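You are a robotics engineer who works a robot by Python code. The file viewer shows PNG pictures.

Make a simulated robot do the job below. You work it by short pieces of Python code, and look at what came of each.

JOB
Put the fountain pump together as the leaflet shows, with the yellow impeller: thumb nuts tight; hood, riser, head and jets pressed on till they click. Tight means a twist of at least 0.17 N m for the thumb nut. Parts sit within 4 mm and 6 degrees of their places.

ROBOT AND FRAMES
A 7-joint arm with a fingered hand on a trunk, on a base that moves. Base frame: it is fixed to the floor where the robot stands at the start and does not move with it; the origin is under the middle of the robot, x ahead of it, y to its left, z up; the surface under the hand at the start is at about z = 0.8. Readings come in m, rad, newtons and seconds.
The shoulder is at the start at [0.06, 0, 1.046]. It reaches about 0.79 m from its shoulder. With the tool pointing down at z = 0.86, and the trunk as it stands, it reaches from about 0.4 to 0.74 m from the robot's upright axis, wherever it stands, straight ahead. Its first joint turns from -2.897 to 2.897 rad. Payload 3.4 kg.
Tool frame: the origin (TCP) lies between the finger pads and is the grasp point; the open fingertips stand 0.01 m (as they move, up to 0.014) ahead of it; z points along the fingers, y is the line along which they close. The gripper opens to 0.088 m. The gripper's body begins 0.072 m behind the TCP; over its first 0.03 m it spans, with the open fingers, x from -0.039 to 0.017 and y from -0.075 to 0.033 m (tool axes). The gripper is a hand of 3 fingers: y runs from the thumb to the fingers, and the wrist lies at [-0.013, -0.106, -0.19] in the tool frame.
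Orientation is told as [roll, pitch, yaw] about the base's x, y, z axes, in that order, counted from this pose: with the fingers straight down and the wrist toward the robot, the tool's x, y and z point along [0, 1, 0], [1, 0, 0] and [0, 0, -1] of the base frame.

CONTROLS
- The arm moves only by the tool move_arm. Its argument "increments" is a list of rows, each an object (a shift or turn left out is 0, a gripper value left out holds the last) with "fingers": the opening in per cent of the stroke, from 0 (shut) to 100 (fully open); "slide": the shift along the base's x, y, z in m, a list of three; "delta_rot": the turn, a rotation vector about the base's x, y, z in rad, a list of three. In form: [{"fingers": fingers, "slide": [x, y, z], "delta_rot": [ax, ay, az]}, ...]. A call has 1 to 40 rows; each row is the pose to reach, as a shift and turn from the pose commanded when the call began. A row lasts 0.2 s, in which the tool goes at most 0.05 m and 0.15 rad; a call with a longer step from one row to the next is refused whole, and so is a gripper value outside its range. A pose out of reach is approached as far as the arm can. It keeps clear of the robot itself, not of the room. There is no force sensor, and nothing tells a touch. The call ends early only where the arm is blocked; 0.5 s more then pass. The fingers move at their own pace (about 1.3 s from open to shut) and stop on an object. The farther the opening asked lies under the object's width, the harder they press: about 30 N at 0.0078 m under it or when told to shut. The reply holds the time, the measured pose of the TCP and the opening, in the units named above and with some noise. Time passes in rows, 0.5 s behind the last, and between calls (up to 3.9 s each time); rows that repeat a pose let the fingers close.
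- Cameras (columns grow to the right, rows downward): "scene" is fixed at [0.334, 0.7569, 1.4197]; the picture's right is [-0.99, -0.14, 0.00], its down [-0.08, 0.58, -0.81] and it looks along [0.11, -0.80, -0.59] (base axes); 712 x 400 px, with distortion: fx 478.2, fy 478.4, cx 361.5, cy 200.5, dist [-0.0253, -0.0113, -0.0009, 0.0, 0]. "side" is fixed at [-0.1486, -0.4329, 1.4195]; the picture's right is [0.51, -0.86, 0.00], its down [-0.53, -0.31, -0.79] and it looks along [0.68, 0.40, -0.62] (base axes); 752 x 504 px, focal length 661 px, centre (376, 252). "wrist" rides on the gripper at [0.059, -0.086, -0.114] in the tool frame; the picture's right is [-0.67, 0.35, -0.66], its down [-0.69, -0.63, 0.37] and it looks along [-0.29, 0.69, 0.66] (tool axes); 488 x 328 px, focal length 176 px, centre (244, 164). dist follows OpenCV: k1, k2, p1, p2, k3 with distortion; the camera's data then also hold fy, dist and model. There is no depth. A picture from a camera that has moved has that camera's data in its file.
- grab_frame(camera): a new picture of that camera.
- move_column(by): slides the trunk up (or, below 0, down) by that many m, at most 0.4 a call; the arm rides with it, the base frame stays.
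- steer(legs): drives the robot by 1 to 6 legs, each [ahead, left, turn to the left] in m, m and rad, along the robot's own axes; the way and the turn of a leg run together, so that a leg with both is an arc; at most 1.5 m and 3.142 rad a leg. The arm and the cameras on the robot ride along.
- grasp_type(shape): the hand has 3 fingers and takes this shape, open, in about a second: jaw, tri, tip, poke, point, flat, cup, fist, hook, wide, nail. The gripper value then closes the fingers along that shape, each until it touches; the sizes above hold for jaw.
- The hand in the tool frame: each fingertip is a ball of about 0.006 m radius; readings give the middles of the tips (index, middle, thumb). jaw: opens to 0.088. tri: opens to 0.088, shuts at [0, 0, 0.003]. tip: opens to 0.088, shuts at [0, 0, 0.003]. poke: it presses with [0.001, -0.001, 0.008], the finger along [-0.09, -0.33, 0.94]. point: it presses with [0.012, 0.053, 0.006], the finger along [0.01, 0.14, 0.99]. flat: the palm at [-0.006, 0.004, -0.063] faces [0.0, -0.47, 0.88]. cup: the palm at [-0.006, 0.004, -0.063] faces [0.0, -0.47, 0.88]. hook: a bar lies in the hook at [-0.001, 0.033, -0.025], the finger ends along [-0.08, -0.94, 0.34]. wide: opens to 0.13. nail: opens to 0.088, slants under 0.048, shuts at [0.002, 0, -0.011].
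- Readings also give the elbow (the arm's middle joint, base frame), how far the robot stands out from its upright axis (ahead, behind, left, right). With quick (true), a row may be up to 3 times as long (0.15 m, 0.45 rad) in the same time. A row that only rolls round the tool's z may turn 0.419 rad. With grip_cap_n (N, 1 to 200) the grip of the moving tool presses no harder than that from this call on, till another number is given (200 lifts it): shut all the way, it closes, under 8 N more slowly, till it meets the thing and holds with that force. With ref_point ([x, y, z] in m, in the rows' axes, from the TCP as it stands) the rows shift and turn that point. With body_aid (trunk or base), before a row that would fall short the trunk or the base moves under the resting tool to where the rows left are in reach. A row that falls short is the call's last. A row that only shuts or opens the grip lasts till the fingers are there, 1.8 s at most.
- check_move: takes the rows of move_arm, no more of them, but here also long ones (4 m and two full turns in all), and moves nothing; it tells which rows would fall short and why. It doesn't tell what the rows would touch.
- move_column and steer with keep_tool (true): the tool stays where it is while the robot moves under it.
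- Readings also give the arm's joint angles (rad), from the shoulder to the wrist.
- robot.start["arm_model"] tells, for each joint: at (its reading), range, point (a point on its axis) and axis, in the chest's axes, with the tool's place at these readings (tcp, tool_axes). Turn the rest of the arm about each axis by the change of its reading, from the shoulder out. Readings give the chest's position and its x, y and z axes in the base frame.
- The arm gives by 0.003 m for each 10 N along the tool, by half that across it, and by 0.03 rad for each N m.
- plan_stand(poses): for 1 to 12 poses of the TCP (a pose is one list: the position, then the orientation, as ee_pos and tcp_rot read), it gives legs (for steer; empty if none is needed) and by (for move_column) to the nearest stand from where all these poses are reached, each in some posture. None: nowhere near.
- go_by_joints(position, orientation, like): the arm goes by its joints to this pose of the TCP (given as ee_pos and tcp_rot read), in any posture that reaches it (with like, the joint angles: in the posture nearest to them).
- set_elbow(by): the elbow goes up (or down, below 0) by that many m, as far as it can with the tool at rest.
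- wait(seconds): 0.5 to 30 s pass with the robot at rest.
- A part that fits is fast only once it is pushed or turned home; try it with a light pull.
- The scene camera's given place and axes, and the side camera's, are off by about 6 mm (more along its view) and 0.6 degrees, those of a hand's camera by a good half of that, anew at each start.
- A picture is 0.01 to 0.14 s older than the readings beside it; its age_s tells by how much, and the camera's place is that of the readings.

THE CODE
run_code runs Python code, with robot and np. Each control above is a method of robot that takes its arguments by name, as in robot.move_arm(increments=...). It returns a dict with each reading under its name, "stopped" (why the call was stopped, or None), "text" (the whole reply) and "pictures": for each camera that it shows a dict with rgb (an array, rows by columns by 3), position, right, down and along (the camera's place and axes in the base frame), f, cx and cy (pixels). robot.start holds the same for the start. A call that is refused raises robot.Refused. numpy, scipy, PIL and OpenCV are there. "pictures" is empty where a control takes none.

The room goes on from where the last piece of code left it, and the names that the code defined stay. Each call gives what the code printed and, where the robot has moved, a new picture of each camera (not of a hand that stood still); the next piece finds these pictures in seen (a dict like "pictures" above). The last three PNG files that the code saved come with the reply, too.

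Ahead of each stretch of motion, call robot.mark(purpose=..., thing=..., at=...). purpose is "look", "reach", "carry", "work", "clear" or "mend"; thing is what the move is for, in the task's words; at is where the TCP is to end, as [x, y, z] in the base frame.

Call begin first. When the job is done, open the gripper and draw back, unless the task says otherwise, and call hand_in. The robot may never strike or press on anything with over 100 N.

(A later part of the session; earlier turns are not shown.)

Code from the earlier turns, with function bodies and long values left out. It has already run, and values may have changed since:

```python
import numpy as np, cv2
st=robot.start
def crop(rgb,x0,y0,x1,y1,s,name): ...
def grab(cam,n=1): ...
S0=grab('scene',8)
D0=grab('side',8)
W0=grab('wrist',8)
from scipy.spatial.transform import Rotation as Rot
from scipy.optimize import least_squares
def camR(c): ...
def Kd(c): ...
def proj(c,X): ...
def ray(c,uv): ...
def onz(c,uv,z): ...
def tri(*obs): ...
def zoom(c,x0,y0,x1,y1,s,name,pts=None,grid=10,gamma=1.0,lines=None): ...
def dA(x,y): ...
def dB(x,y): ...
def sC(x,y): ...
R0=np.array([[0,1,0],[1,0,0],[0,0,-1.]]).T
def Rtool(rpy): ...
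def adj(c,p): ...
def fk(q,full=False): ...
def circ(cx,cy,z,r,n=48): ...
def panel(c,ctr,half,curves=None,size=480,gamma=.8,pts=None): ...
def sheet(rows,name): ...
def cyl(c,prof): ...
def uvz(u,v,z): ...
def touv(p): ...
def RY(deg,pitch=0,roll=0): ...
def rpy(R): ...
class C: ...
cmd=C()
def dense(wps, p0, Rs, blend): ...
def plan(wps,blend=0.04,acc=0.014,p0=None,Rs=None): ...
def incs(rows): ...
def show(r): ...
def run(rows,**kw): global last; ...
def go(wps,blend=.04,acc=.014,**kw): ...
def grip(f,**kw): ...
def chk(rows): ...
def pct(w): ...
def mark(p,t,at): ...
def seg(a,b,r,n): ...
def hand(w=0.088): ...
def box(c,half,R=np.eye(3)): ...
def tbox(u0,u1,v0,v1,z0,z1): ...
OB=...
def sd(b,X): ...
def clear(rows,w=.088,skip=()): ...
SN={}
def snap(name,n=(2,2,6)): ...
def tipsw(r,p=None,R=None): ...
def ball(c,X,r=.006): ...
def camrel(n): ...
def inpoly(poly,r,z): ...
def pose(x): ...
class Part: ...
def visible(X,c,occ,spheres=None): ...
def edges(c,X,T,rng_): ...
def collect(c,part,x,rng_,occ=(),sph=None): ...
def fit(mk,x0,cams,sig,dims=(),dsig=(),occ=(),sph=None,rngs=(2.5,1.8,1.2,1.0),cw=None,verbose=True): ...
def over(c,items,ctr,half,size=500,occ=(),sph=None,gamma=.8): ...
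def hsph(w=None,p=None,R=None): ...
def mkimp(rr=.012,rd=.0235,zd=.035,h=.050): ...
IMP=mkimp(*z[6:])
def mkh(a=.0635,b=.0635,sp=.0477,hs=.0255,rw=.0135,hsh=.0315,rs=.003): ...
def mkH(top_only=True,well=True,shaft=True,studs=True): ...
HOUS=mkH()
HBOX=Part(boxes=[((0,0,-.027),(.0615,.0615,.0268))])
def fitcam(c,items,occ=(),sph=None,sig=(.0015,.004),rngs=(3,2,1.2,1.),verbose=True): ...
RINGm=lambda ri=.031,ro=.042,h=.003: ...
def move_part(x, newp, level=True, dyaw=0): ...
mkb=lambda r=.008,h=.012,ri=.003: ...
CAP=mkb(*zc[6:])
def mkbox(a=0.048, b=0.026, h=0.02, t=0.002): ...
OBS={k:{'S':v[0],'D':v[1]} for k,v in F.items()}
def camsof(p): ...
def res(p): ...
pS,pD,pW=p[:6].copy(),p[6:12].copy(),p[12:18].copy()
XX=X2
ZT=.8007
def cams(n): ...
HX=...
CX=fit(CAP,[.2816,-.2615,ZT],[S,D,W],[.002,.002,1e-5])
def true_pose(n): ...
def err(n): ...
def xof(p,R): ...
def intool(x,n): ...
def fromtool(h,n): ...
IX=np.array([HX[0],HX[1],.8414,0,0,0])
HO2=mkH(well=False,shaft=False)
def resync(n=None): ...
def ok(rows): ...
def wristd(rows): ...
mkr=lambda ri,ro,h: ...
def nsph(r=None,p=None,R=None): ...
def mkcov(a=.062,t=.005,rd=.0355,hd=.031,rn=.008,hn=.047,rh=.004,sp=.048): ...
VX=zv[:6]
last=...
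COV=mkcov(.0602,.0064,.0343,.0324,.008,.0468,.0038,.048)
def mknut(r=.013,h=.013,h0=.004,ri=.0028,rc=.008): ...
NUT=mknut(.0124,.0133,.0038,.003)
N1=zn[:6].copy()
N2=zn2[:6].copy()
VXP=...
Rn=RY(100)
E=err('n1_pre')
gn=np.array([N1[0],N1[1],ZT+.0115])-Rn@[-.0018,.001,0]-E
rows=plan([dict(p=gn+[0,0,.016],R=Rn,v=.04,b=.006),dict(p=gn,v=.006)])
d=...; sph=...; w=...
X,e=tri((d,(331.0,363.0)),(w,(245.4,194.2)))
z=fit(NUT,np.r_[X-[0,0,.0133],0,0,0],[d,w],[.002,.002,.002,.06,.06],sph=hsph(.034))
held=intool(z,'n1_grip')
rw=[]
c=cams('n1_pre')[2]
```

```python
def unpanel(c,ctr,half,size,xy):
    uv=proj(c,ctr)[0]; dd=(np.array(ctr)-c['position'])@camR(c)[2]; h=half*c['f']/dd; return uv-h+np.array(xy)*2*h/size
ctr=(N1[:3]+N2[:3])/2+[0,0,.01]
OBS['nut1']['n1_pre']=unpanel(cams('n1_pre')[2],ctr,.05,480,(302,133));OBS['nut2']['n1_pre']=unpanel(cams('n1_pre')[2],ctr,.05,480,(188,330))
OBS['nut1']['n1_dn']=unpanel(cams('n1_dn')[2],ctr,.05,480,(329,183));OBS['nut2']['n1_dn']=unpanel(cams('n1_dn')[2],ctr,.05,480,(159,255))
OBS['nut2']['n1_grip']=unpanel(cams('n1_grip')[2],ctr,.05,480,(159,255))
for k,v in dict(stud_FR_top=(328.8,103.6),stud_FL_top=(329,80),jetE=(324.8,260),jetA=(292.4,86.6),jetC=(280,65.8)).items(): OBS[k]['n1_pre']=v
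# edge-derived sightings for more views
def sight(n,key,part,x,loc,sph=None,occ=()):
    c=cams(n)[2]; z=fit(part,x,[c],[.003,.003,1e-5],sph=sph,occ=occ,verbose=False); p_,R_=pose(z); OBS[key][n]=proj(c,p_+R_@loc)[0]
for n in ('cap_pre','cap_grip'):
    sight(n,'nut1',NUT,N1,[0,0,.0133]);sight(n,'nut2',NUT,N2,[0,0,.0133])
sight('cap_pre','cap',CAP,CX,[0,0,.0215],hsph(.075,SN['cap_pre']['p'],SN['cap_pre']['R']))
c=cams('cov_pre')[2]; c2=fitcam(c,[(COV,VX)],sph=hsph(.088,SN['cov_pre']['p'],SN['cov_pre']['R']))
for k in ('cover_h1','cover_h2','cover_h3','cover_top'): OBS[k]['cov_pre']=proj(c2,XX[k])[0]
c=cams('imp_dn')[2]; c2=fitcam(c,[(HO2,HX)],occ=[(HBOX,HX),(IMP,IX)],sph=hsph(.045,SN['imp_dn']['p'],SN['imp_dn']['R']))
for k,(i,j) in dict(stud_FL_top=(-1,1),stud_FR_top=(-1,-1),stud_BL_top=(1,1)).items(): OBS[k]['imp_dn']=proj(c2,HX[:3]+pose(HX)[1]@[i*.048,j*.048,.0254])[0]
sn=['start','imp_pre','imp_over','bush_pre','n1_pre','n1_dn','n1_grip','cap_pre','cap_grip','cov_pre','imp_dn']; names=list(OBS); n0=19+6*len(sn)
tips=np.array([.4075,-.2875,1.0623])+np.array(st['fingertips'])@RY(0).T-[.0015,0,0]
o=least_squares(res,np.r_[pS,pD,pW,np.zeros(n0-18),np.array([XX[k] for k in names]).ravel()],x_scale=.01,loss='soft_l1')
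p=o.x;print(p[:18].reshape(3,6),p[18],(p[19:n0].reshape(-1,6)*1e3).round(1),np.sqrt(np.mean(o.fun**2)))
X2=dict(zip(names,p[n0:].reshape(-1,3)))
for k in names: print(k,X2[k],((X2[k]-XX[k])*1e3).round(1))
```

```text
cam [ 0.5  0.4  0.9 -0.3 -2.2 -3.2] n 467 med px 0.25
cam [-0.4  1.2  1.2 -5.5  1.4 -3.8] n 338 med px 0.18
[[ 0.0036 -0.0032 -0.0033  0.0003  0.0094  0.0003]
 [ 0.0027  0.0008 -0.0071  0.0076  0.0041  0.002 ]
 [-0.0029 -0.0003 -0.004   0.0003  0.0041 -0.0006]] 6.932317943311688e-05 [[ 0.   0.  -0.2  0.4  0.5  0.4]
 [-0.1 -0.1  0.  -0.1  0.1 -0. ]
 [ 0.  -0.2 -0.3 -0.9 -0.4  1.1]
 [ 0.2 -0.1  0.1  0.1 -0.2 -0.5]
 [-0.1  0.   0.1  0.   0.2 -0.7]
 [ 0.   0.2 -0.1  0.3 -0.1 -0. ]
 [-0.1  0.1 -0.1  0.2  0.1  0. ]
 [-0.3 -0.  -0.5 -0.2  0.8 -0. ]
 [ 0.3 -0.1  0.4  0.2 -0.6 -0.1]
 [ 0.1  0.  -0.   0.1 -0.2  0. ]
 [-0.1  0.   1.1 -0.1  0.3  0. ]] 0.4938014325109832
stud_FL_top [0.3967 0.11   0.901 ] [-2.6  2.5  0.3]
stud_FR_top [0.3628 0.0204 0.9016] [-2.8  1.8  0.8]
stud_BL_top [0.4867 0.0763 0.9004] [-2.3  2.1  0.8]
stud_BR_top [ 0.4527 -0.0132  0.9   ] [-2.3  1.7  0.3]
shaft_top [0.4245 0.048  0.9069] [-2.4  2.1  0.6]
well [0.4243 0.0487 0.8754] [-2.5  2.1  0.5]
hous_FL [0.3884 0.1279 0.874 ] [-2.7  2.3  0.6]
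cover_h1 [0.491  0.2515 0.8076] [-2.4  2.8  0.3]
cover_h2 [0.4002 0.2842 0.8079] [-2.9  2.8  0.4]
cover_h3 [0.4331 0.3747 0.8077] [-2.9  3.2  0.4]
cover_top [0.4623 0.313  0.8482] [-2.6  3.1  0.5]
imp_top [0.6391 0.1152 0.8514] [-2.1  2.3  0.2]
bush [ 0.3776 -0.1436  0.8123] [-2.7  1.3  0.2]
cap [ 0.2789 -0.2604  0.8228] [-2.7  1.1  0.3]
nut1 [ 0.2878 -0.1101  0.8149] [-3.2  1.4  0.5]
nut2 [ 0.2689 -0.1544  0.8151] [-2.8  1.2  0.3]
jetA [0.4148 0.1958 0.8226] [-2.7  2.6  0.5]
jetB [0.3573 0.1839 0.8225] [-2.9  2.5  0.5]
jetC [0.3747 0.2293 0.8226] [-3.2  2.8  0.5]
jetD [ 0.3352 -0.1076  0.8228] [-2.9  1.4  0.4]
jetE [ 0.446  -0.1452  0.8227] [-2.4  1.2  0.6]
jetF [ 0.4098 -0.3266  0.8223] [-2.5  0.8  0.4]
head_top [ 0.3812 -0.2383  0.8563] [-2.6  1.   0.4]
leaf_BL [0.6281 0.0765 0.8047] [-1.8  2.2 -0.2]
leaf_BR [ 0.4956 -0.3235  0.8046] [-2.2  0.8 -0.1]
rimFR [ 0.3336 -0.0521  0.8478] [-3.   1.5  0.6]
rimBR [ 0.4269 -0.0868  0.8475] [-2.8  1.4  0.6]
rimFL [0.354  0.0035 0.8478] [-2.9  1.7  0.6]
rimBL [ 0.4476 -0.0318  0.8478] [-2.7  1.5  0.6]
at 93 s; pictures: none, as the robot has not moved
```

```python
A=np.array([XX[k] for k in names]);B=np.array([X2[k] for k in names])
Ra,_=Rot.align_vectors(B-B.mean(0),A-A.mean(0)); print(Ra.as_rotvec())
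def tf(x):
    x=np.array(x,float).copy(); x[:3]=Ra.apply(x[:3]-A.mean(0))+B.mean(0)
    if len(x)>5: x[5]+=Ra.as_rotvec()[2]
    return x
pS,pD,pW=p[:6].copy(),p[6:12].copy(),p[12:18].copy(); XX=X2; ZT=.8011
S,D,W=adj(S0,pS),adj(D0,pD),adj(W0,pW)
HX=fit(HOUS,tf(HX),[S,D,cams('imp_over')[2]],[.002,.002,.002,1e-5,1e-5,.02],occ=[(HBOX,tf(HX))],cw=[1,1,.3])
VXP=fit(COV,tf(VXP),cams('cov_dn')[:2],[.002,.002,.002,.02,.02,.02],sph=hsph(.07,SN['cov_dn']['p'],SN['cov_dn']['R']))
N1=tf(N1);N2=tf(N2);N2[2]=ZT;N1[2]=ZT
N2=fit(NUT,N2,[D,cams('n1_pre')[2],cams('n1_dn')[2]],[.002,.002,1e-5])
s,d,w=cams('n1_grip');sph=hsph(.03)
z=fit(NUT,N1+[0,-.001,0,0,0,0],[d,w],[.002,.002,.001,.03,.03],sph=sph);held=intool(z,'n1_grip');print(held[0])
OB['riser']=box([.5323,-.0765,.843],[.014,.014,.043]); OB['pump']=box([HX[0],HX[1],.84],[.062,.062,.048],pose(HX)[1]); OB['head']=box([.3812,-.2383,.815],[.036,.036,.012]); OB.pop('studs')
STUD={k:HX[:3]+pose(HX)[1]@[i*.048,j*.048,.0254] for k,(i,j) in dict(FL=(-1,1),FR=(-1,-1),BL=(1,1),BR=(1,-1)).items()};print(STUD)
sheet([[over(c,[(NUT,z),(NUT,N2)],z[:3]+[0,0,.01],.05,600,sph=sph) for c in (d,w)]],'a.png')
```

```text
[0.0003 0.0014 0.0006]
fit [0.4242 0.0483 0.875 ] tilt [ -0.    0.  -20.5] dims [] sd mm [0.09 0.09 0.09] [0.  0.  0.1] n [291, 423, 337]
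fit [0.424  0.0481 0.8815] tilt [ -0.    0.3 -19.3] dims [] sd mm [0.12 0.13 0.09] [0.1 0.1 0.1] n [320, 439]
fit [ 0.2691 -0.1541  0.8011] tilt [-0. -0.  0.] dims [] sd mm [0.07 0.06 0.01] [0. 0. 0.] n [81, 87, 116]
fit [ 0.2877 -0.1113  0.8011] tilt [-0.5 -0.5  0. ] dims [] sd mm [0.37 0.45 0.47] [1.2 1.1 0. ] n [58, 44]
[0.     0.0009 0.0105]
{'FL': array([0.3961, 0.1101, 0.9004]), 'FR': array([0.3624, 0.0202, 0.9004]), 'BL': array([0.486 , 0.0764, 0.9004]), 'BR': array([ 0.4523, -0.0135,  0.9004])}
at 93 s; pictures: a.png
```

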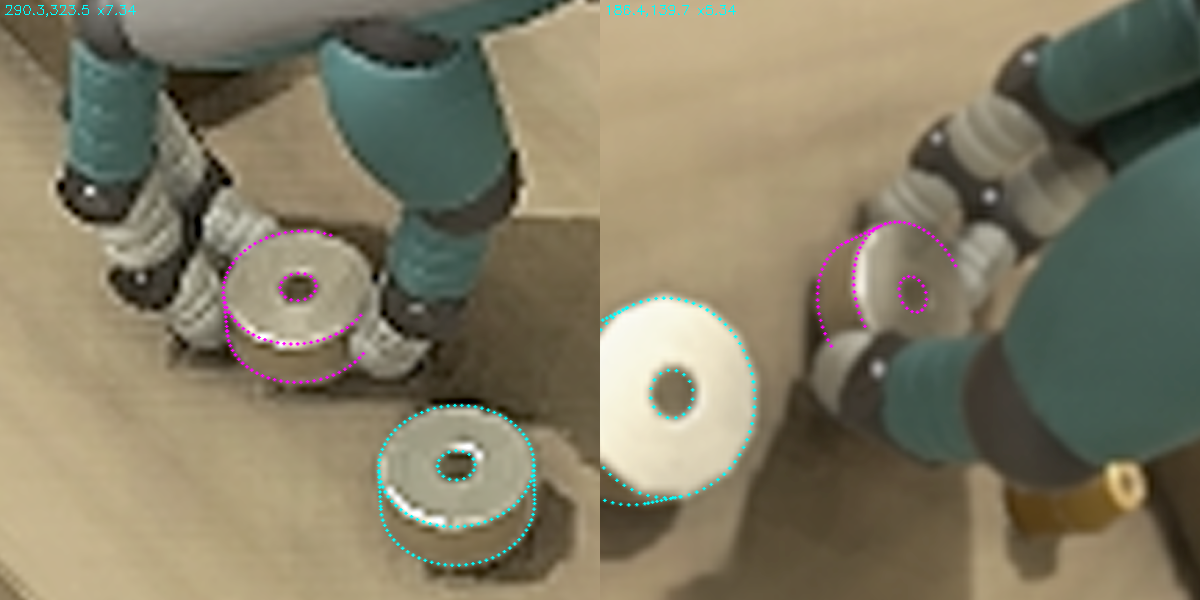

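```python
def hand(w=0.088):
    h=w/2+.005; s=[]; k=np.clip((.088-w)/.064,0,1.3)
    for x in (.005,-.009):
        t=np.array([x,h,.003]);dip=t+[0,.002+.0077*k,-.012+.0055*k];pip=t+[x*.3,.004+.0146*k,-.033+.008*k]
        s+=seg(t,dip,.0062,3)+seg(dip,pip,.0066,4)+seg(pip,(x*1.6,.022,-.068),.008,5)
    t=np.array([0,-h,.002]);ip=t+[0,-.006*k+.002*(1-k),-.012];mp=np.array([0,-.034,-.042])
    s+=seg(t,ip,.007,3)+[(*ip,.0085)]+seg(ip,mp,.008,5)+seg(mp+[0,.002,-.012],(0,-.028,-.075),.013,3)
    s+=seg((-.008,.012,-.075),(-.013,-.04,-.10),.024,4)+seg((-.013,-.05,-.115),(-.013,-.106,-.19),.043,4)
    s+=seg((.02,-.075,-.13),(.062,-.092,-.12),.012,3)+[(.064,-.092,-.12,.021)]
    return np.array(s)
def hsph(w=None,p=None,R=None,pad=.001):
    H=hand(last['gripper_width'] if w is None else w)[:-4].copy(); H[:,:3]=(cmd.p if p is None else p)+H[:,:3]@(cmd.R if R is None else R).T; H[:,3]+=pad; return H
STD=Part([(i*.048,j*.048,[(0,.013),(.0029,.013),(.0029,.0254),(0,.0254)],[2],[1]) for i in (1,-1) for j in (1,-1)])
Rp=RY(65); sd_=STUD['BR']; tgt=sd_+[0,0,.006]-Rp@held[0]
rows=plan([dict(p=cmd.p+[.01,0,.115],v=.04,b=.06),dict(p=tgt+[0,0,.022],R=Rp,b=.02),dict(p=tgt,v=.012)])
print(len(rows),wristd(rows),clear(rows,.024))
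if ok(rows):
    mark('carry','thumb nut',tgt-[0,0,.012]); run(rows);print(last['text'].split('joints allow')[1][:60])
    s,d,w=snap('n1_over');print(err('n1_over'));sph=hsph(.022)
    x0=fromtool(held,'n1_over')
    w2=fitcam(w,[(COV,VXP),(STD,HX)],[(NUT,x0)],sph,sig=(.0007,.002))
    z=fit(NUT,x0,[s,d,w2],[.002,.002,.001,.03,.03],sph=sph,occ=[(COV,VXP)]);print(x0,sd_)
    sheet([[over(c,[(NUT,z),(STD,HX),(COV,VXP)],sd_,.035,480,sph=sph) for c in (s,d,w2)]],'a.png')
```

```text
11 (np.float64(0.339), np.float64(0.384)) {'pump': (np.float64(0.02), 10)}
t 95.8 ee [0.4505, -0.0156, 0.9157] err mm [-1.5 -1.3 -1.2] rot err [-0.005  0.     0.006] w 0.0178 stopped None
   q [-1.915, -0.6, -2.049, 1.939, 0.147, 0.773, -1.492] elbow [0.1423, -0.1405, 1.2529] chest z 1.0444 tips [[0.0063, 0.0148, 0.0037], [-0.0097, 0.0135, 0.0034], [-0.001, -0.0159, 0.0019]]
 a turn about the tool's z of: [1.047, -2.443]
trunk travel 
[-0.0001 -0.     -0.0007]
cam [-1.1  1.  -0.6  0.2  1.7 -0.9] n 545 med px 0.27
fit [ 0.4518 -0.0145  0.9054] tilt [ -0.9  -1.8 -34.9] dims [] sd mm [0.35 0.32 0.3 ] [1.2 0.9 0. ] n [28, 41, 48]
[ 0.4522 -0.0136  0.9057 -0.0125  0.0053 -0.6094] [ 0.4523 -0.0135  0.9004]
at 96 s; pictures: scene, wrist, side, a.png
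```

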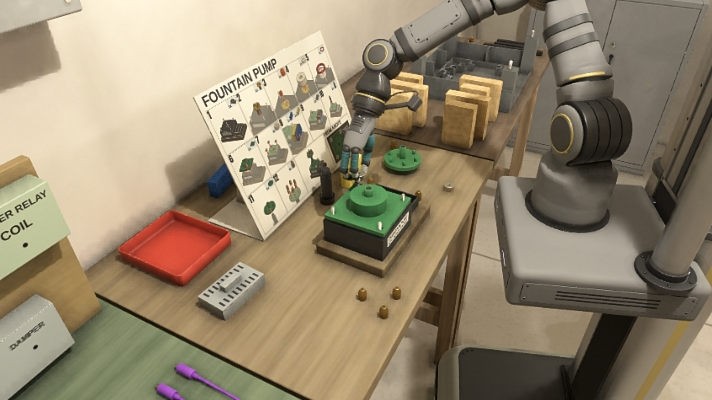

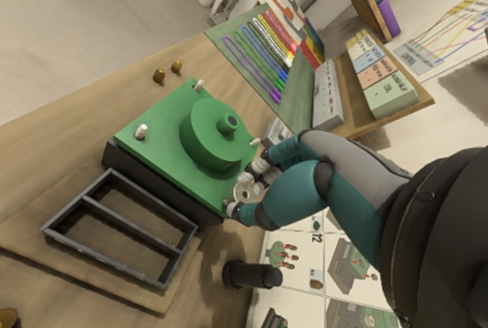

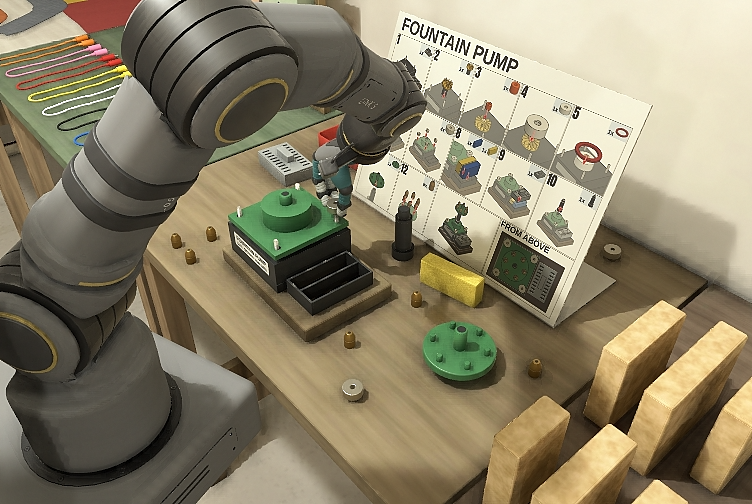

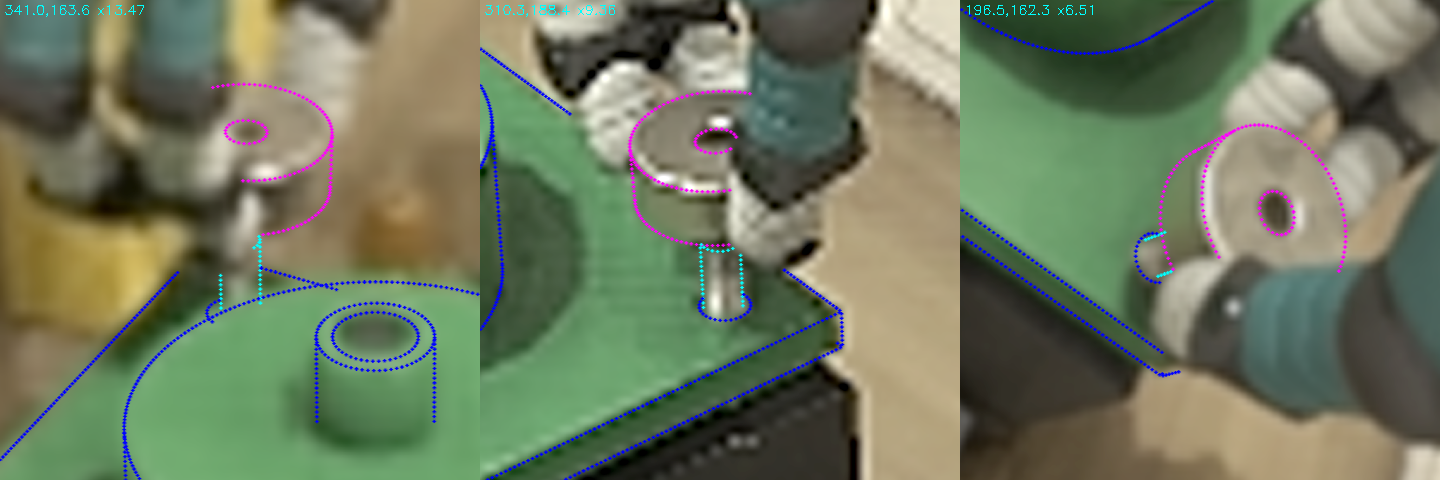

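```python
held=intool(z,'n1_over'); p1=cmd.p+np.r_[sd_[:2]-z[:2],0]
go([dict(p=p1-[0,0,.003],v=.004,b=.001),dict(p=p1-[0,0,.010],v=.003)])
def nutlook(n,sd_,held):
    s,d,w=snap(n);print('err',(err(n)*1e3).round(1));sph=hsph(.022);x0=fromtool(held,n)
    w2=fitcam(w,[(COV,VXP)],[(NUT,x0)],sph,sig=(.0007,.002))
    z=fit(NUT,x0,[s,d,w2],[.002,.002,.002,.05,.05],sph=sph,occ=[(COV,VXP)]);print('nut-stud mm',((z[:3]-sd_)*1e3).round(1),'pred',((x0[:3]-sd_)*1e3).round(1),'in tool',intool(z,n)[0])
    sheet([[over(c,[(NUT,z),(STD,HX),(COV,VXP)],sd_,.03,480,sph=sph) for c in (s,d,w2)],[panel(c,sd_,.03,None,480) for c in (s,d,w2)]],'a.png');return z
z=nutlook('n1_in',sd_,held)
```

```text
t 97.1 ee [0.4531, -0.0154, 0.9055] err mm [ 0.6 -2.1 -1.4] rot err [-0.009 -0.     0.007] w 0.0188 stopped None
   q [-1.934, -0.628, -2.068, 1.939, 0.127, 0.75, -1.494] elbow [0.1474, -0.1441, 1.245] chest z 1.0444 tips [[0.0048, 0.0149, 0.0034], [-0.0093, 0.0132, 0.0035], [0.0008, -0.0161, 0.0024]]
err [ 0.6 -1.6 -0. ]
cam [-0.8  0.8  0.6 -0.1  1.9 -0.5] n 477 med px 0.28
fit [ 0.4528 -0.0146  0.896 ] tilt [ -1.6  -0.6 -34.9] dims [] sd mm [0.36 0.38 0.31] [1.5 1.  0. ] n [29, 35, 50]
nut-stud mm [ 0.4 -1.1 -4.4] pred [ 0.7 -1.6 -4.3] in tool [0.0005 0.0001 0.0109]
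at 97 s; pictures: scene, wrist, side, a.png
```

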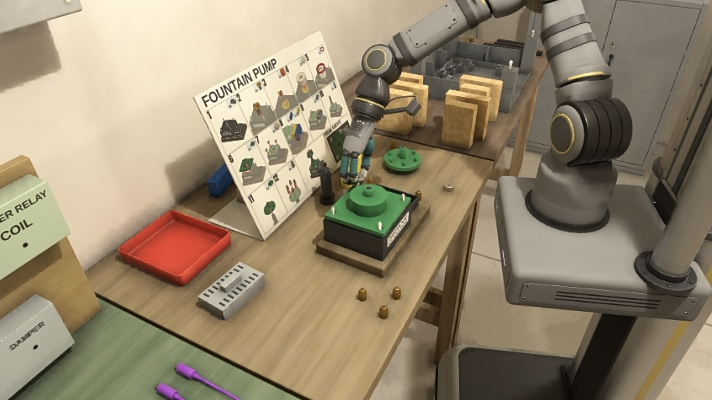

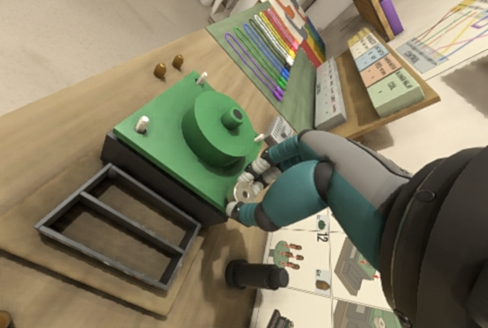

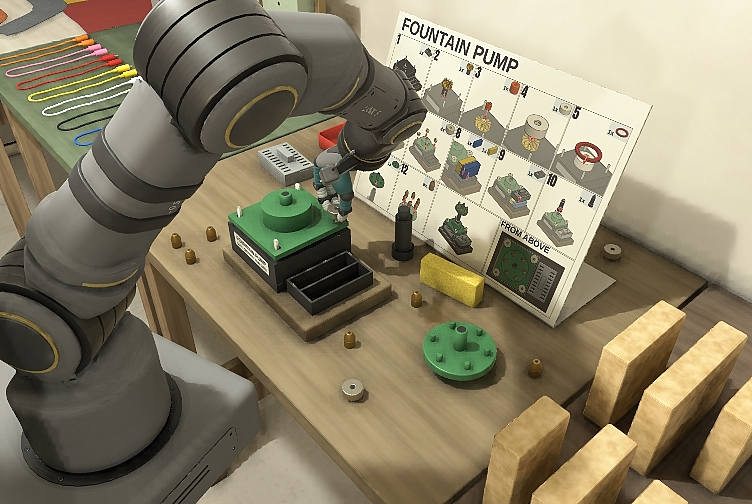

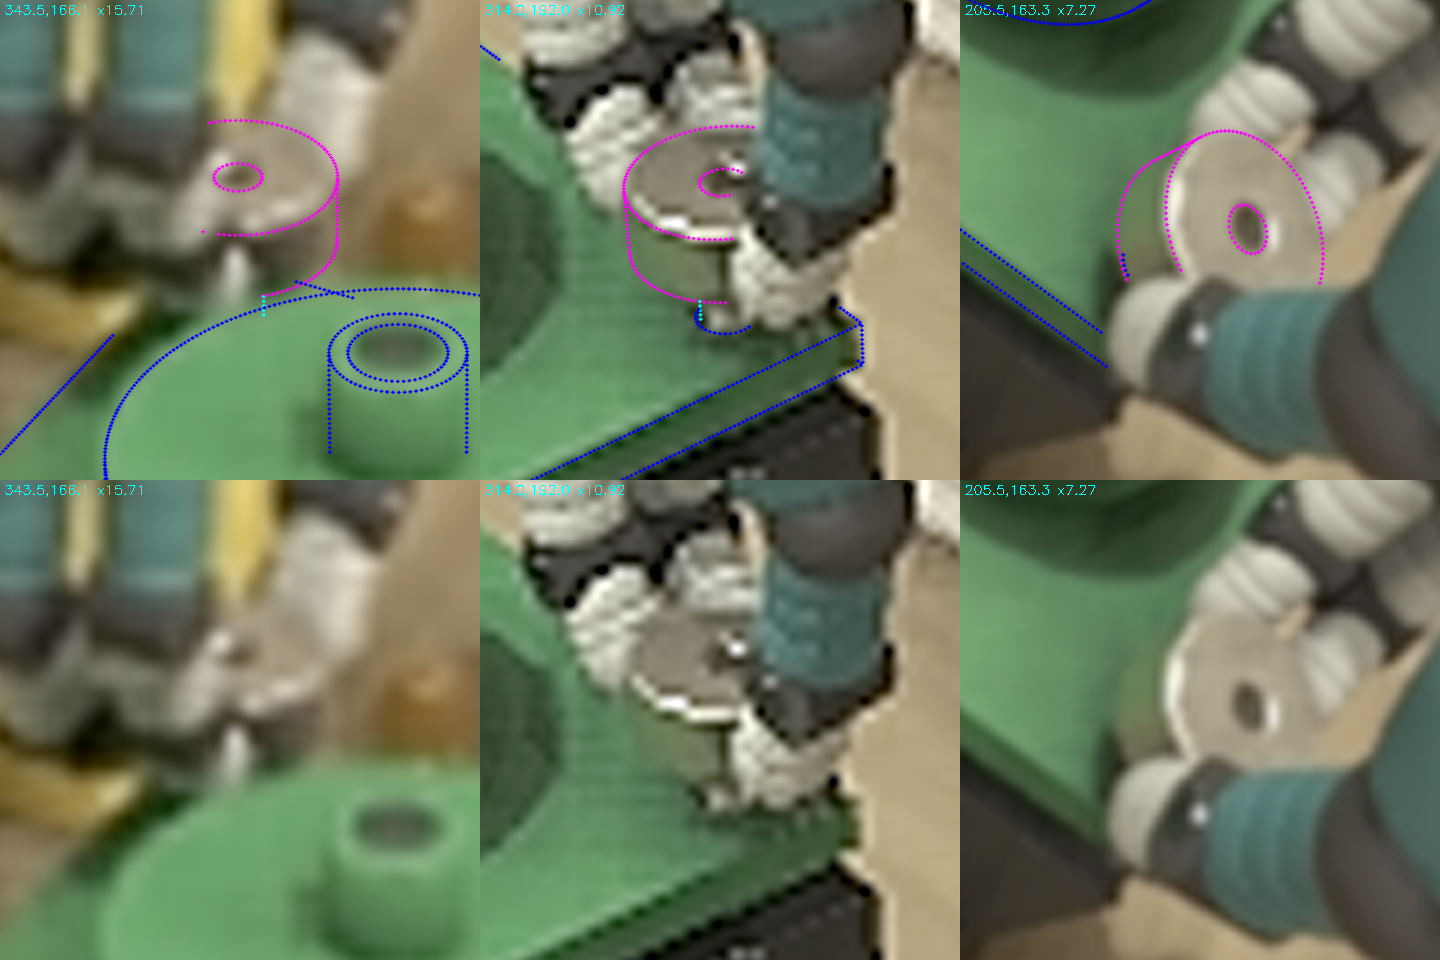

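```python
held=intool(z,'n1_in'); p1=cmd.p+[-.0003,.001,0]
go([dict(p=p1-[0,0,.0065],v=.003)])
z=nutlook('n1_in2',sd_,held)
```

```text
t 98.1 ee [0.4515, -0.0145, 0.9025] err mm [-0.7 -2.2  2.1] rot err [-0.005 -0.002  0.006] w 0.019 stopped None
   q [-1.939, -0.637, -2.073, 1.946, 0.122, 0.735, -1.494] elbow [0.1492, -0.146, 1.2445] chest z 1.0445 tips [[0.0052, 0.014, 0.0028], [-0.0093, 0.0132, 0.0035], [0.0008, -0.0161, 0.0024]]
err [ 1.1 -1.2  2. ]
cam [-1.2  0.7 -0.7 -1.8  2.7  0.4] n 472 med px 0.24
fit [ 0.4523 -0.0138  0.8924] tilt [ -0.8  -0.5 -35. ] dims [] sd mm [0.37 0.37 0.35] [1.4 1.  0. ] n [29, 38, 55]
nut-stud mm [-0.  -0.3 -7.9] pred [ 0.6  0.3 -8.9] in tool [ 0.0008 -0.0007  0.01  ]
at 98 s; pictures: scene, wrist, side, a.png
```

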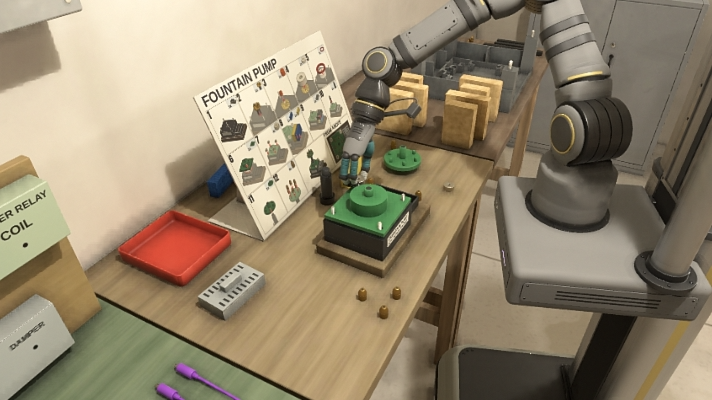

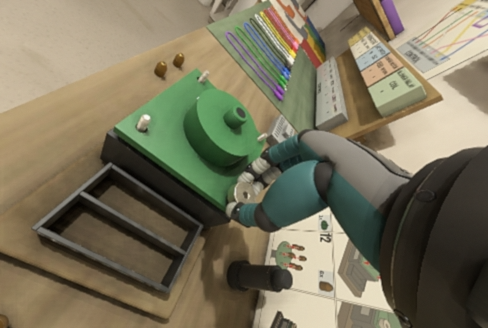

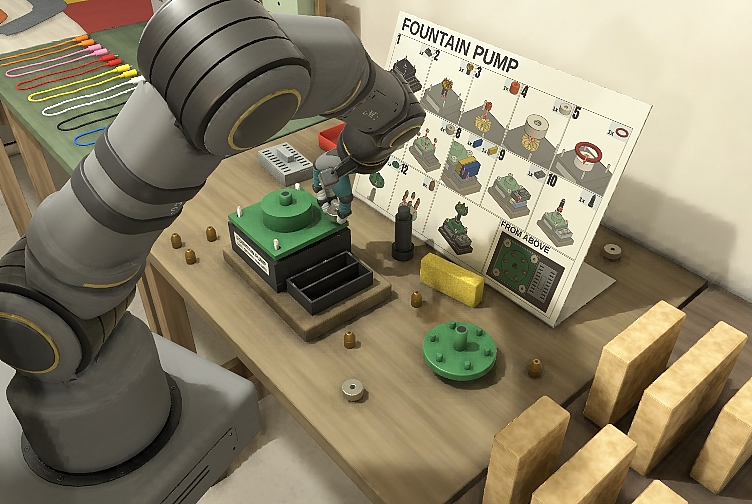

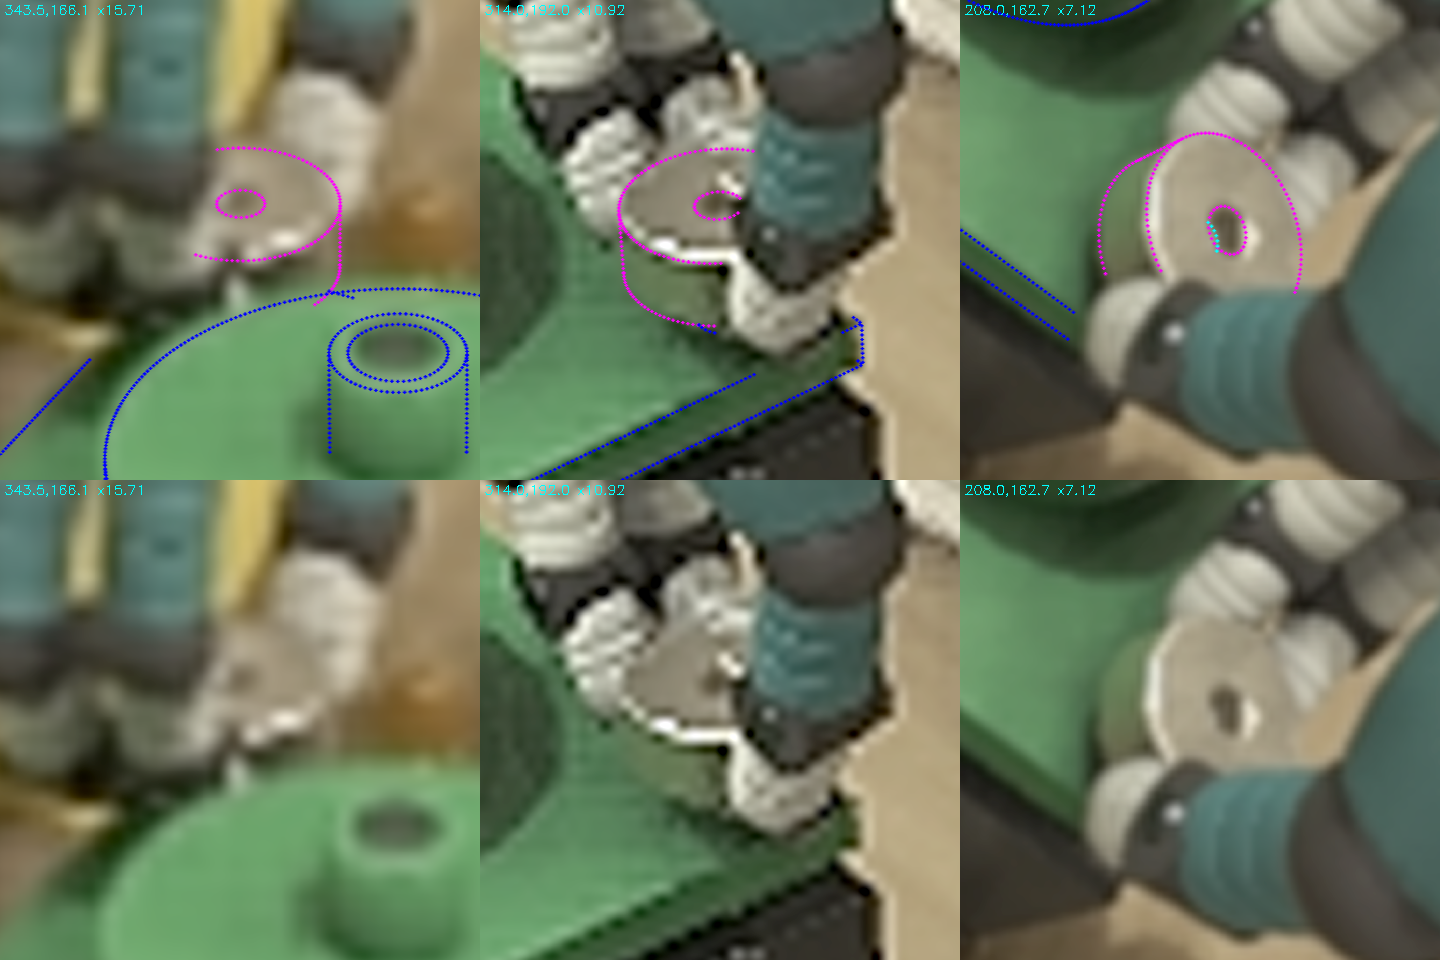

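```python
held=intool(z,'n1_in2')
def twist_rows(ang,dz=0,rate=.14,axis=None,f=None,p0=None,Rs=None):
    p0=cmd.p if p0 is None else p0; Rs=cmd.R if Rs is None else Rs
    axis=p0+Rs@np.array([-.0005,0,0]) if axis is None else np.array(axis)
    a=np.radians(ang); n=int(np.ceil(abs(a)/rate))+1; st_=np.ones(n); st_[0]=st_[-1]=.5; cs=np.cumsum(st_)/st_.sum(); rows=[]
    for t in cs:
        Rz=Rot.from_rotvec([0,0,a*t]).as_matrix(); q=axis+Rz@(p0-axis); q[2]=p0[2]+dz*t; rows.append((q,Rz@Rs,f))
    return rows
for a in (-90,-150,-200,-260):
    rows=twist_rows(a); print(a,len(rows),wristd(rows),chk(rows).split('\n')[0],clear(rows,.022))
def domeclear(rows,w):
    H=hand(w);o=[]
    for p,R,_ in rows:
        X=p+H[:,:3]@R.T; q=np.stack([np.hypot(*(X[:,:2]-VXP[:2]).T)-.0343,X[:,2]-.9139],1)
        o.append((np.linalg.norm(np.maximum(q,0),axis=1)+np.minimum(q.max(1),0)-H[:,3]).min())
    return (np.array(o)*1e3).round(0)
print(domeclear(twist_rows(-360,rate=.27),.021))
```

```text
-90 13 (np.float64(0.29), np.float64(0.373)) every row is in reach {'pump': (np.float64(0.003), 0)}
-150 20 (np.float64(0.29), np.float64(0.385)) every row is in reach {'pump': (np.float64(0.003), 0)}
-200 26 (np.float64(0.29), np.float64(0.466)) would fall short: row 24, 25, 26 (row 24: joint 6, 7 at its end (1 is at the shoulder); short by 0.001 m and 0.436 rad; another posture of the arm reaches the last pose; with body_aid the robot looks for a place from which the rows are in reach) {'pump': (np.float64(0.003), 0)}
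-260 34 (np.float64(0.29), np.float64(0.502)) would fall short: row 24, 25, 26, 27 (row 24: joint 6, 7 at its end (1 is at the shoulder); short by 0.002 m and 0.471 rad; another posture of the arm reaches the last pose; with body_aid the robot looks for a place from which the rows are in reach) {'pump': (np.float64(0.003), 0)}
[ 9. 18. 22. 22. 17. 11.  6.  2.  1.  2.  5. 10. 16. 22. 21. 16.  8.  1. -4. -5. -4. -5. -3.  2.  6.]
at 98 s; pictures: scene, wrist, side
```

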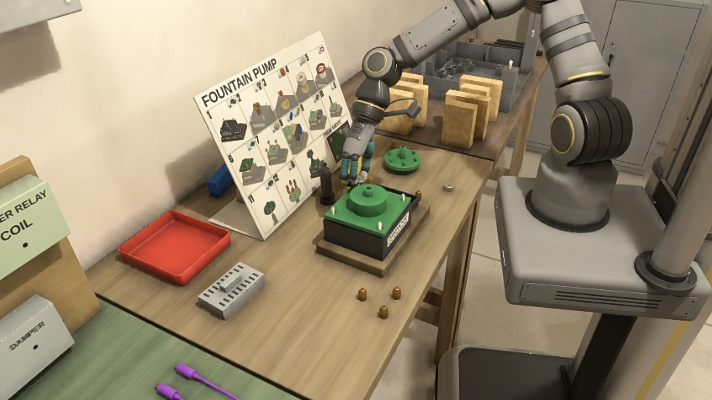

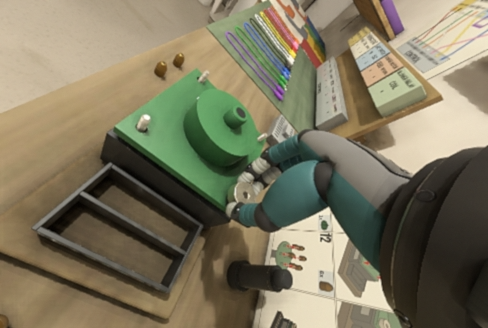

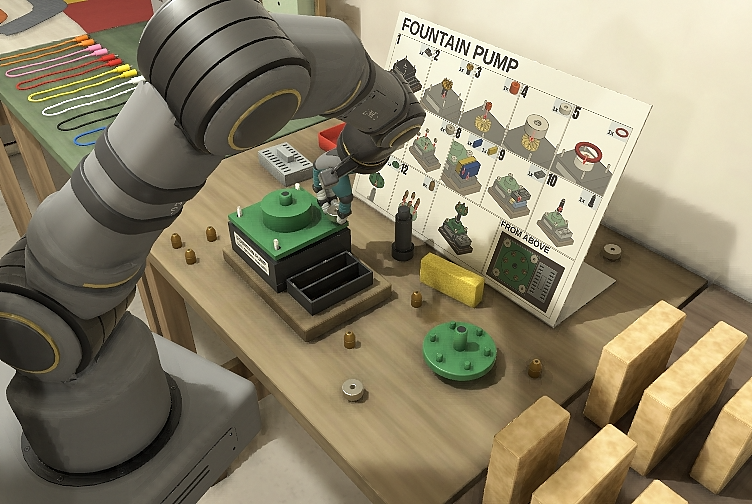

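```python
mark('work','thumb nut',cmd.p)
rows=twist_rows(-100,dz=0,axis=cmd.p+cmd.R@held[0])
run(rows,grip_cap_n=20)
z=nutlook('n1_t1',sd_,held)
s,d,w=cams('n1_t1');sheet([[panel(c,sd_+[-.01,.02,0],.06,None,700) for c in (s,d)]],'b.png')
```

```text
t 102.5 ee [0.451, -0.0152, 0.9011] err mm [-0.3 -1.6  0.7] rot err [-0.006  0.     0.008] w 0.0168 stopped None
   q [-2.358, -0.208, -2.206, 2.286, -1.295, 0.592, 1.778] elbow [0.1312, -0.0326, 1.2957] chest z 1.0449 tips [[0.0065, 0.0139, 0.0031], [-0.0094, 0.0114, 0.0032], [0.0024, -0.0149, 0.0022]]
err [ 0.2 -1.1  0.9]
cam [ 0.1  1.5  1.1 -1.4  1.8  0.4] n 473 med px 0.24
fit [ 0.4526 -0.0135  0.8924] tilt [   0.    -0.3 -134.8] dims [] sd mm [0.24 0.25 0.17] [0.8 1.1 0. ] n [36, 54, 59]
nut-stud mm [ 0.2 -0.  -7.9] pred [-1.  -0.2 -9.1] in tool [0.0016 0.0002 0.0088]
at 103 s; pictures: scene, wrist, side, a.png, b.png
```

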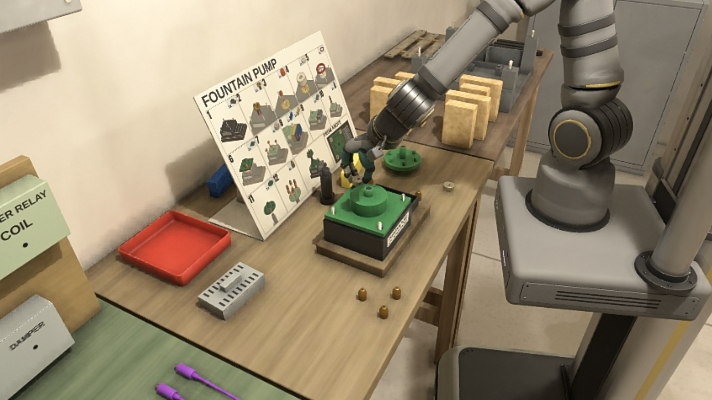

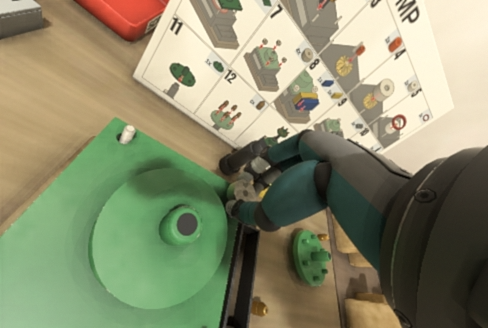

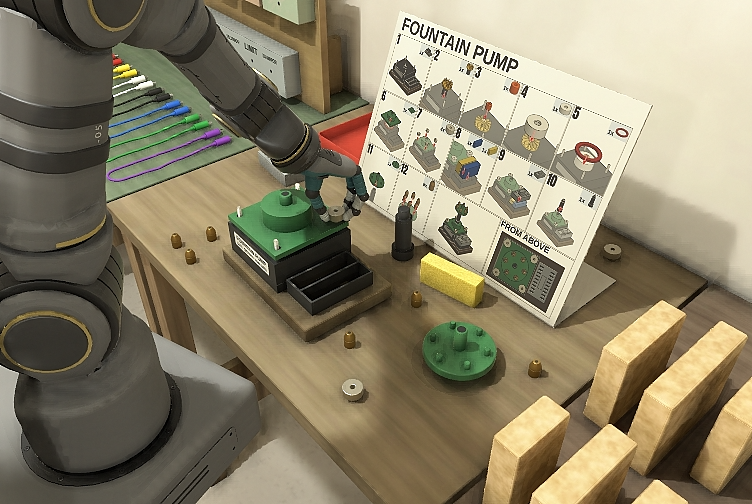

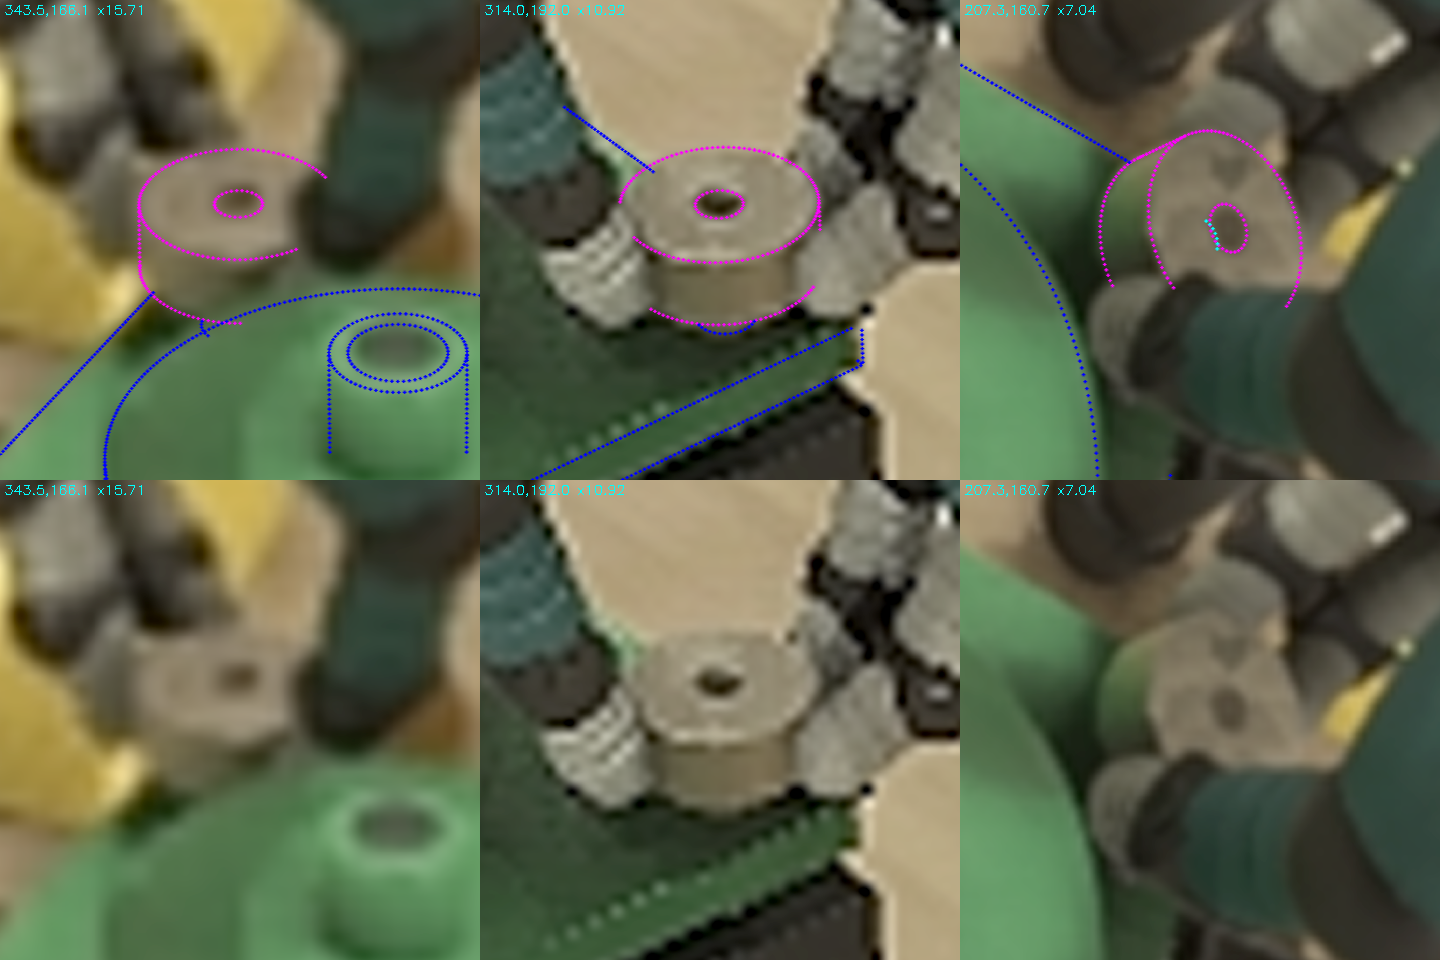

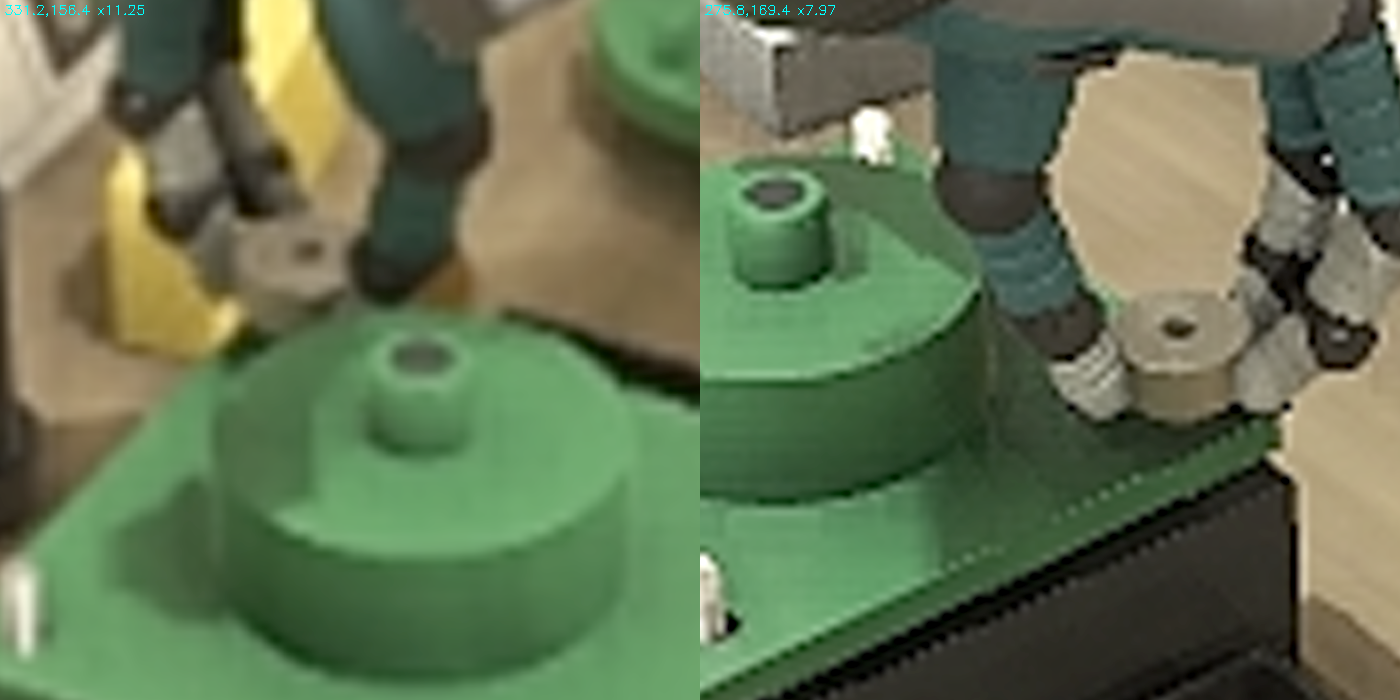

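```python
def yawof(R): return np.degrees(np.arctan2(R[1,1],R[0,1]))
def Rgrip(yaw,tilt=0): return Rot.from_rotvec([0,0,np.radians(yaw)]).as_matrix()@Rot.from_rotvec([0,np.radians(tilt),0]).as_matrix()@R0
NC=np.array([-.0008,0,.003])   # point between the pads, tool frame
def swing(axis,y0,y1,z0,z1,rate,tilt,lift=0,f=None):
    n=int(np.ceil(abs(np.radians(y1-y0))/rate))+2; st_=np.ones(n); st_[[0,-1]]=.33; st_[[1,-2]]=.7; cs=np.cumsum(st_)/st_.sum(); rows=[]
    for i,t in enumerate(cs):
        R=Rgrip(y0+(y1-y0)*t,tilt); h=lift*min(1,(i+1)/2,(n-1-i)/2.5)
        rows.append((np.r_[axis[:2],z0+(z1-z0)*t+h]-R@NC,R,f))
    return rows
EE=np.array([.0003,-.001,0])
TILT=5
zn_=.8924; axis=sd_-EE
back=swing(axis,yawof(cmd.R),72,(cmd.p+cmd.R@NC)[2]+.003,zn_+.009,.28,TILT,lift=.008)
fw=swing(axis,72,-98,zn_+.009,zn_+.008,.2,TILT)
print(domeclear(back,.033),domeclear(fw,.019),len(back),len(fw))
print(chk(back+fw))
```

```text
[ 6. 12. 17. 23. 24. 18. 10.  4.  1.] [ 3.  7. 14. 19. 22. 23. 19. 15. 12.  8.  6.  5.  4.  5.  6.  8.  9.] 9 17
every row is in reach
fingertips at the last pose, as now bent (base frame): [[0.456, -0.028, 0.899], [0.442, -0.023, 0.9], [0.456, 0.001, 0.902]]
at 103 s; pictures: scene, wrist, side
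```

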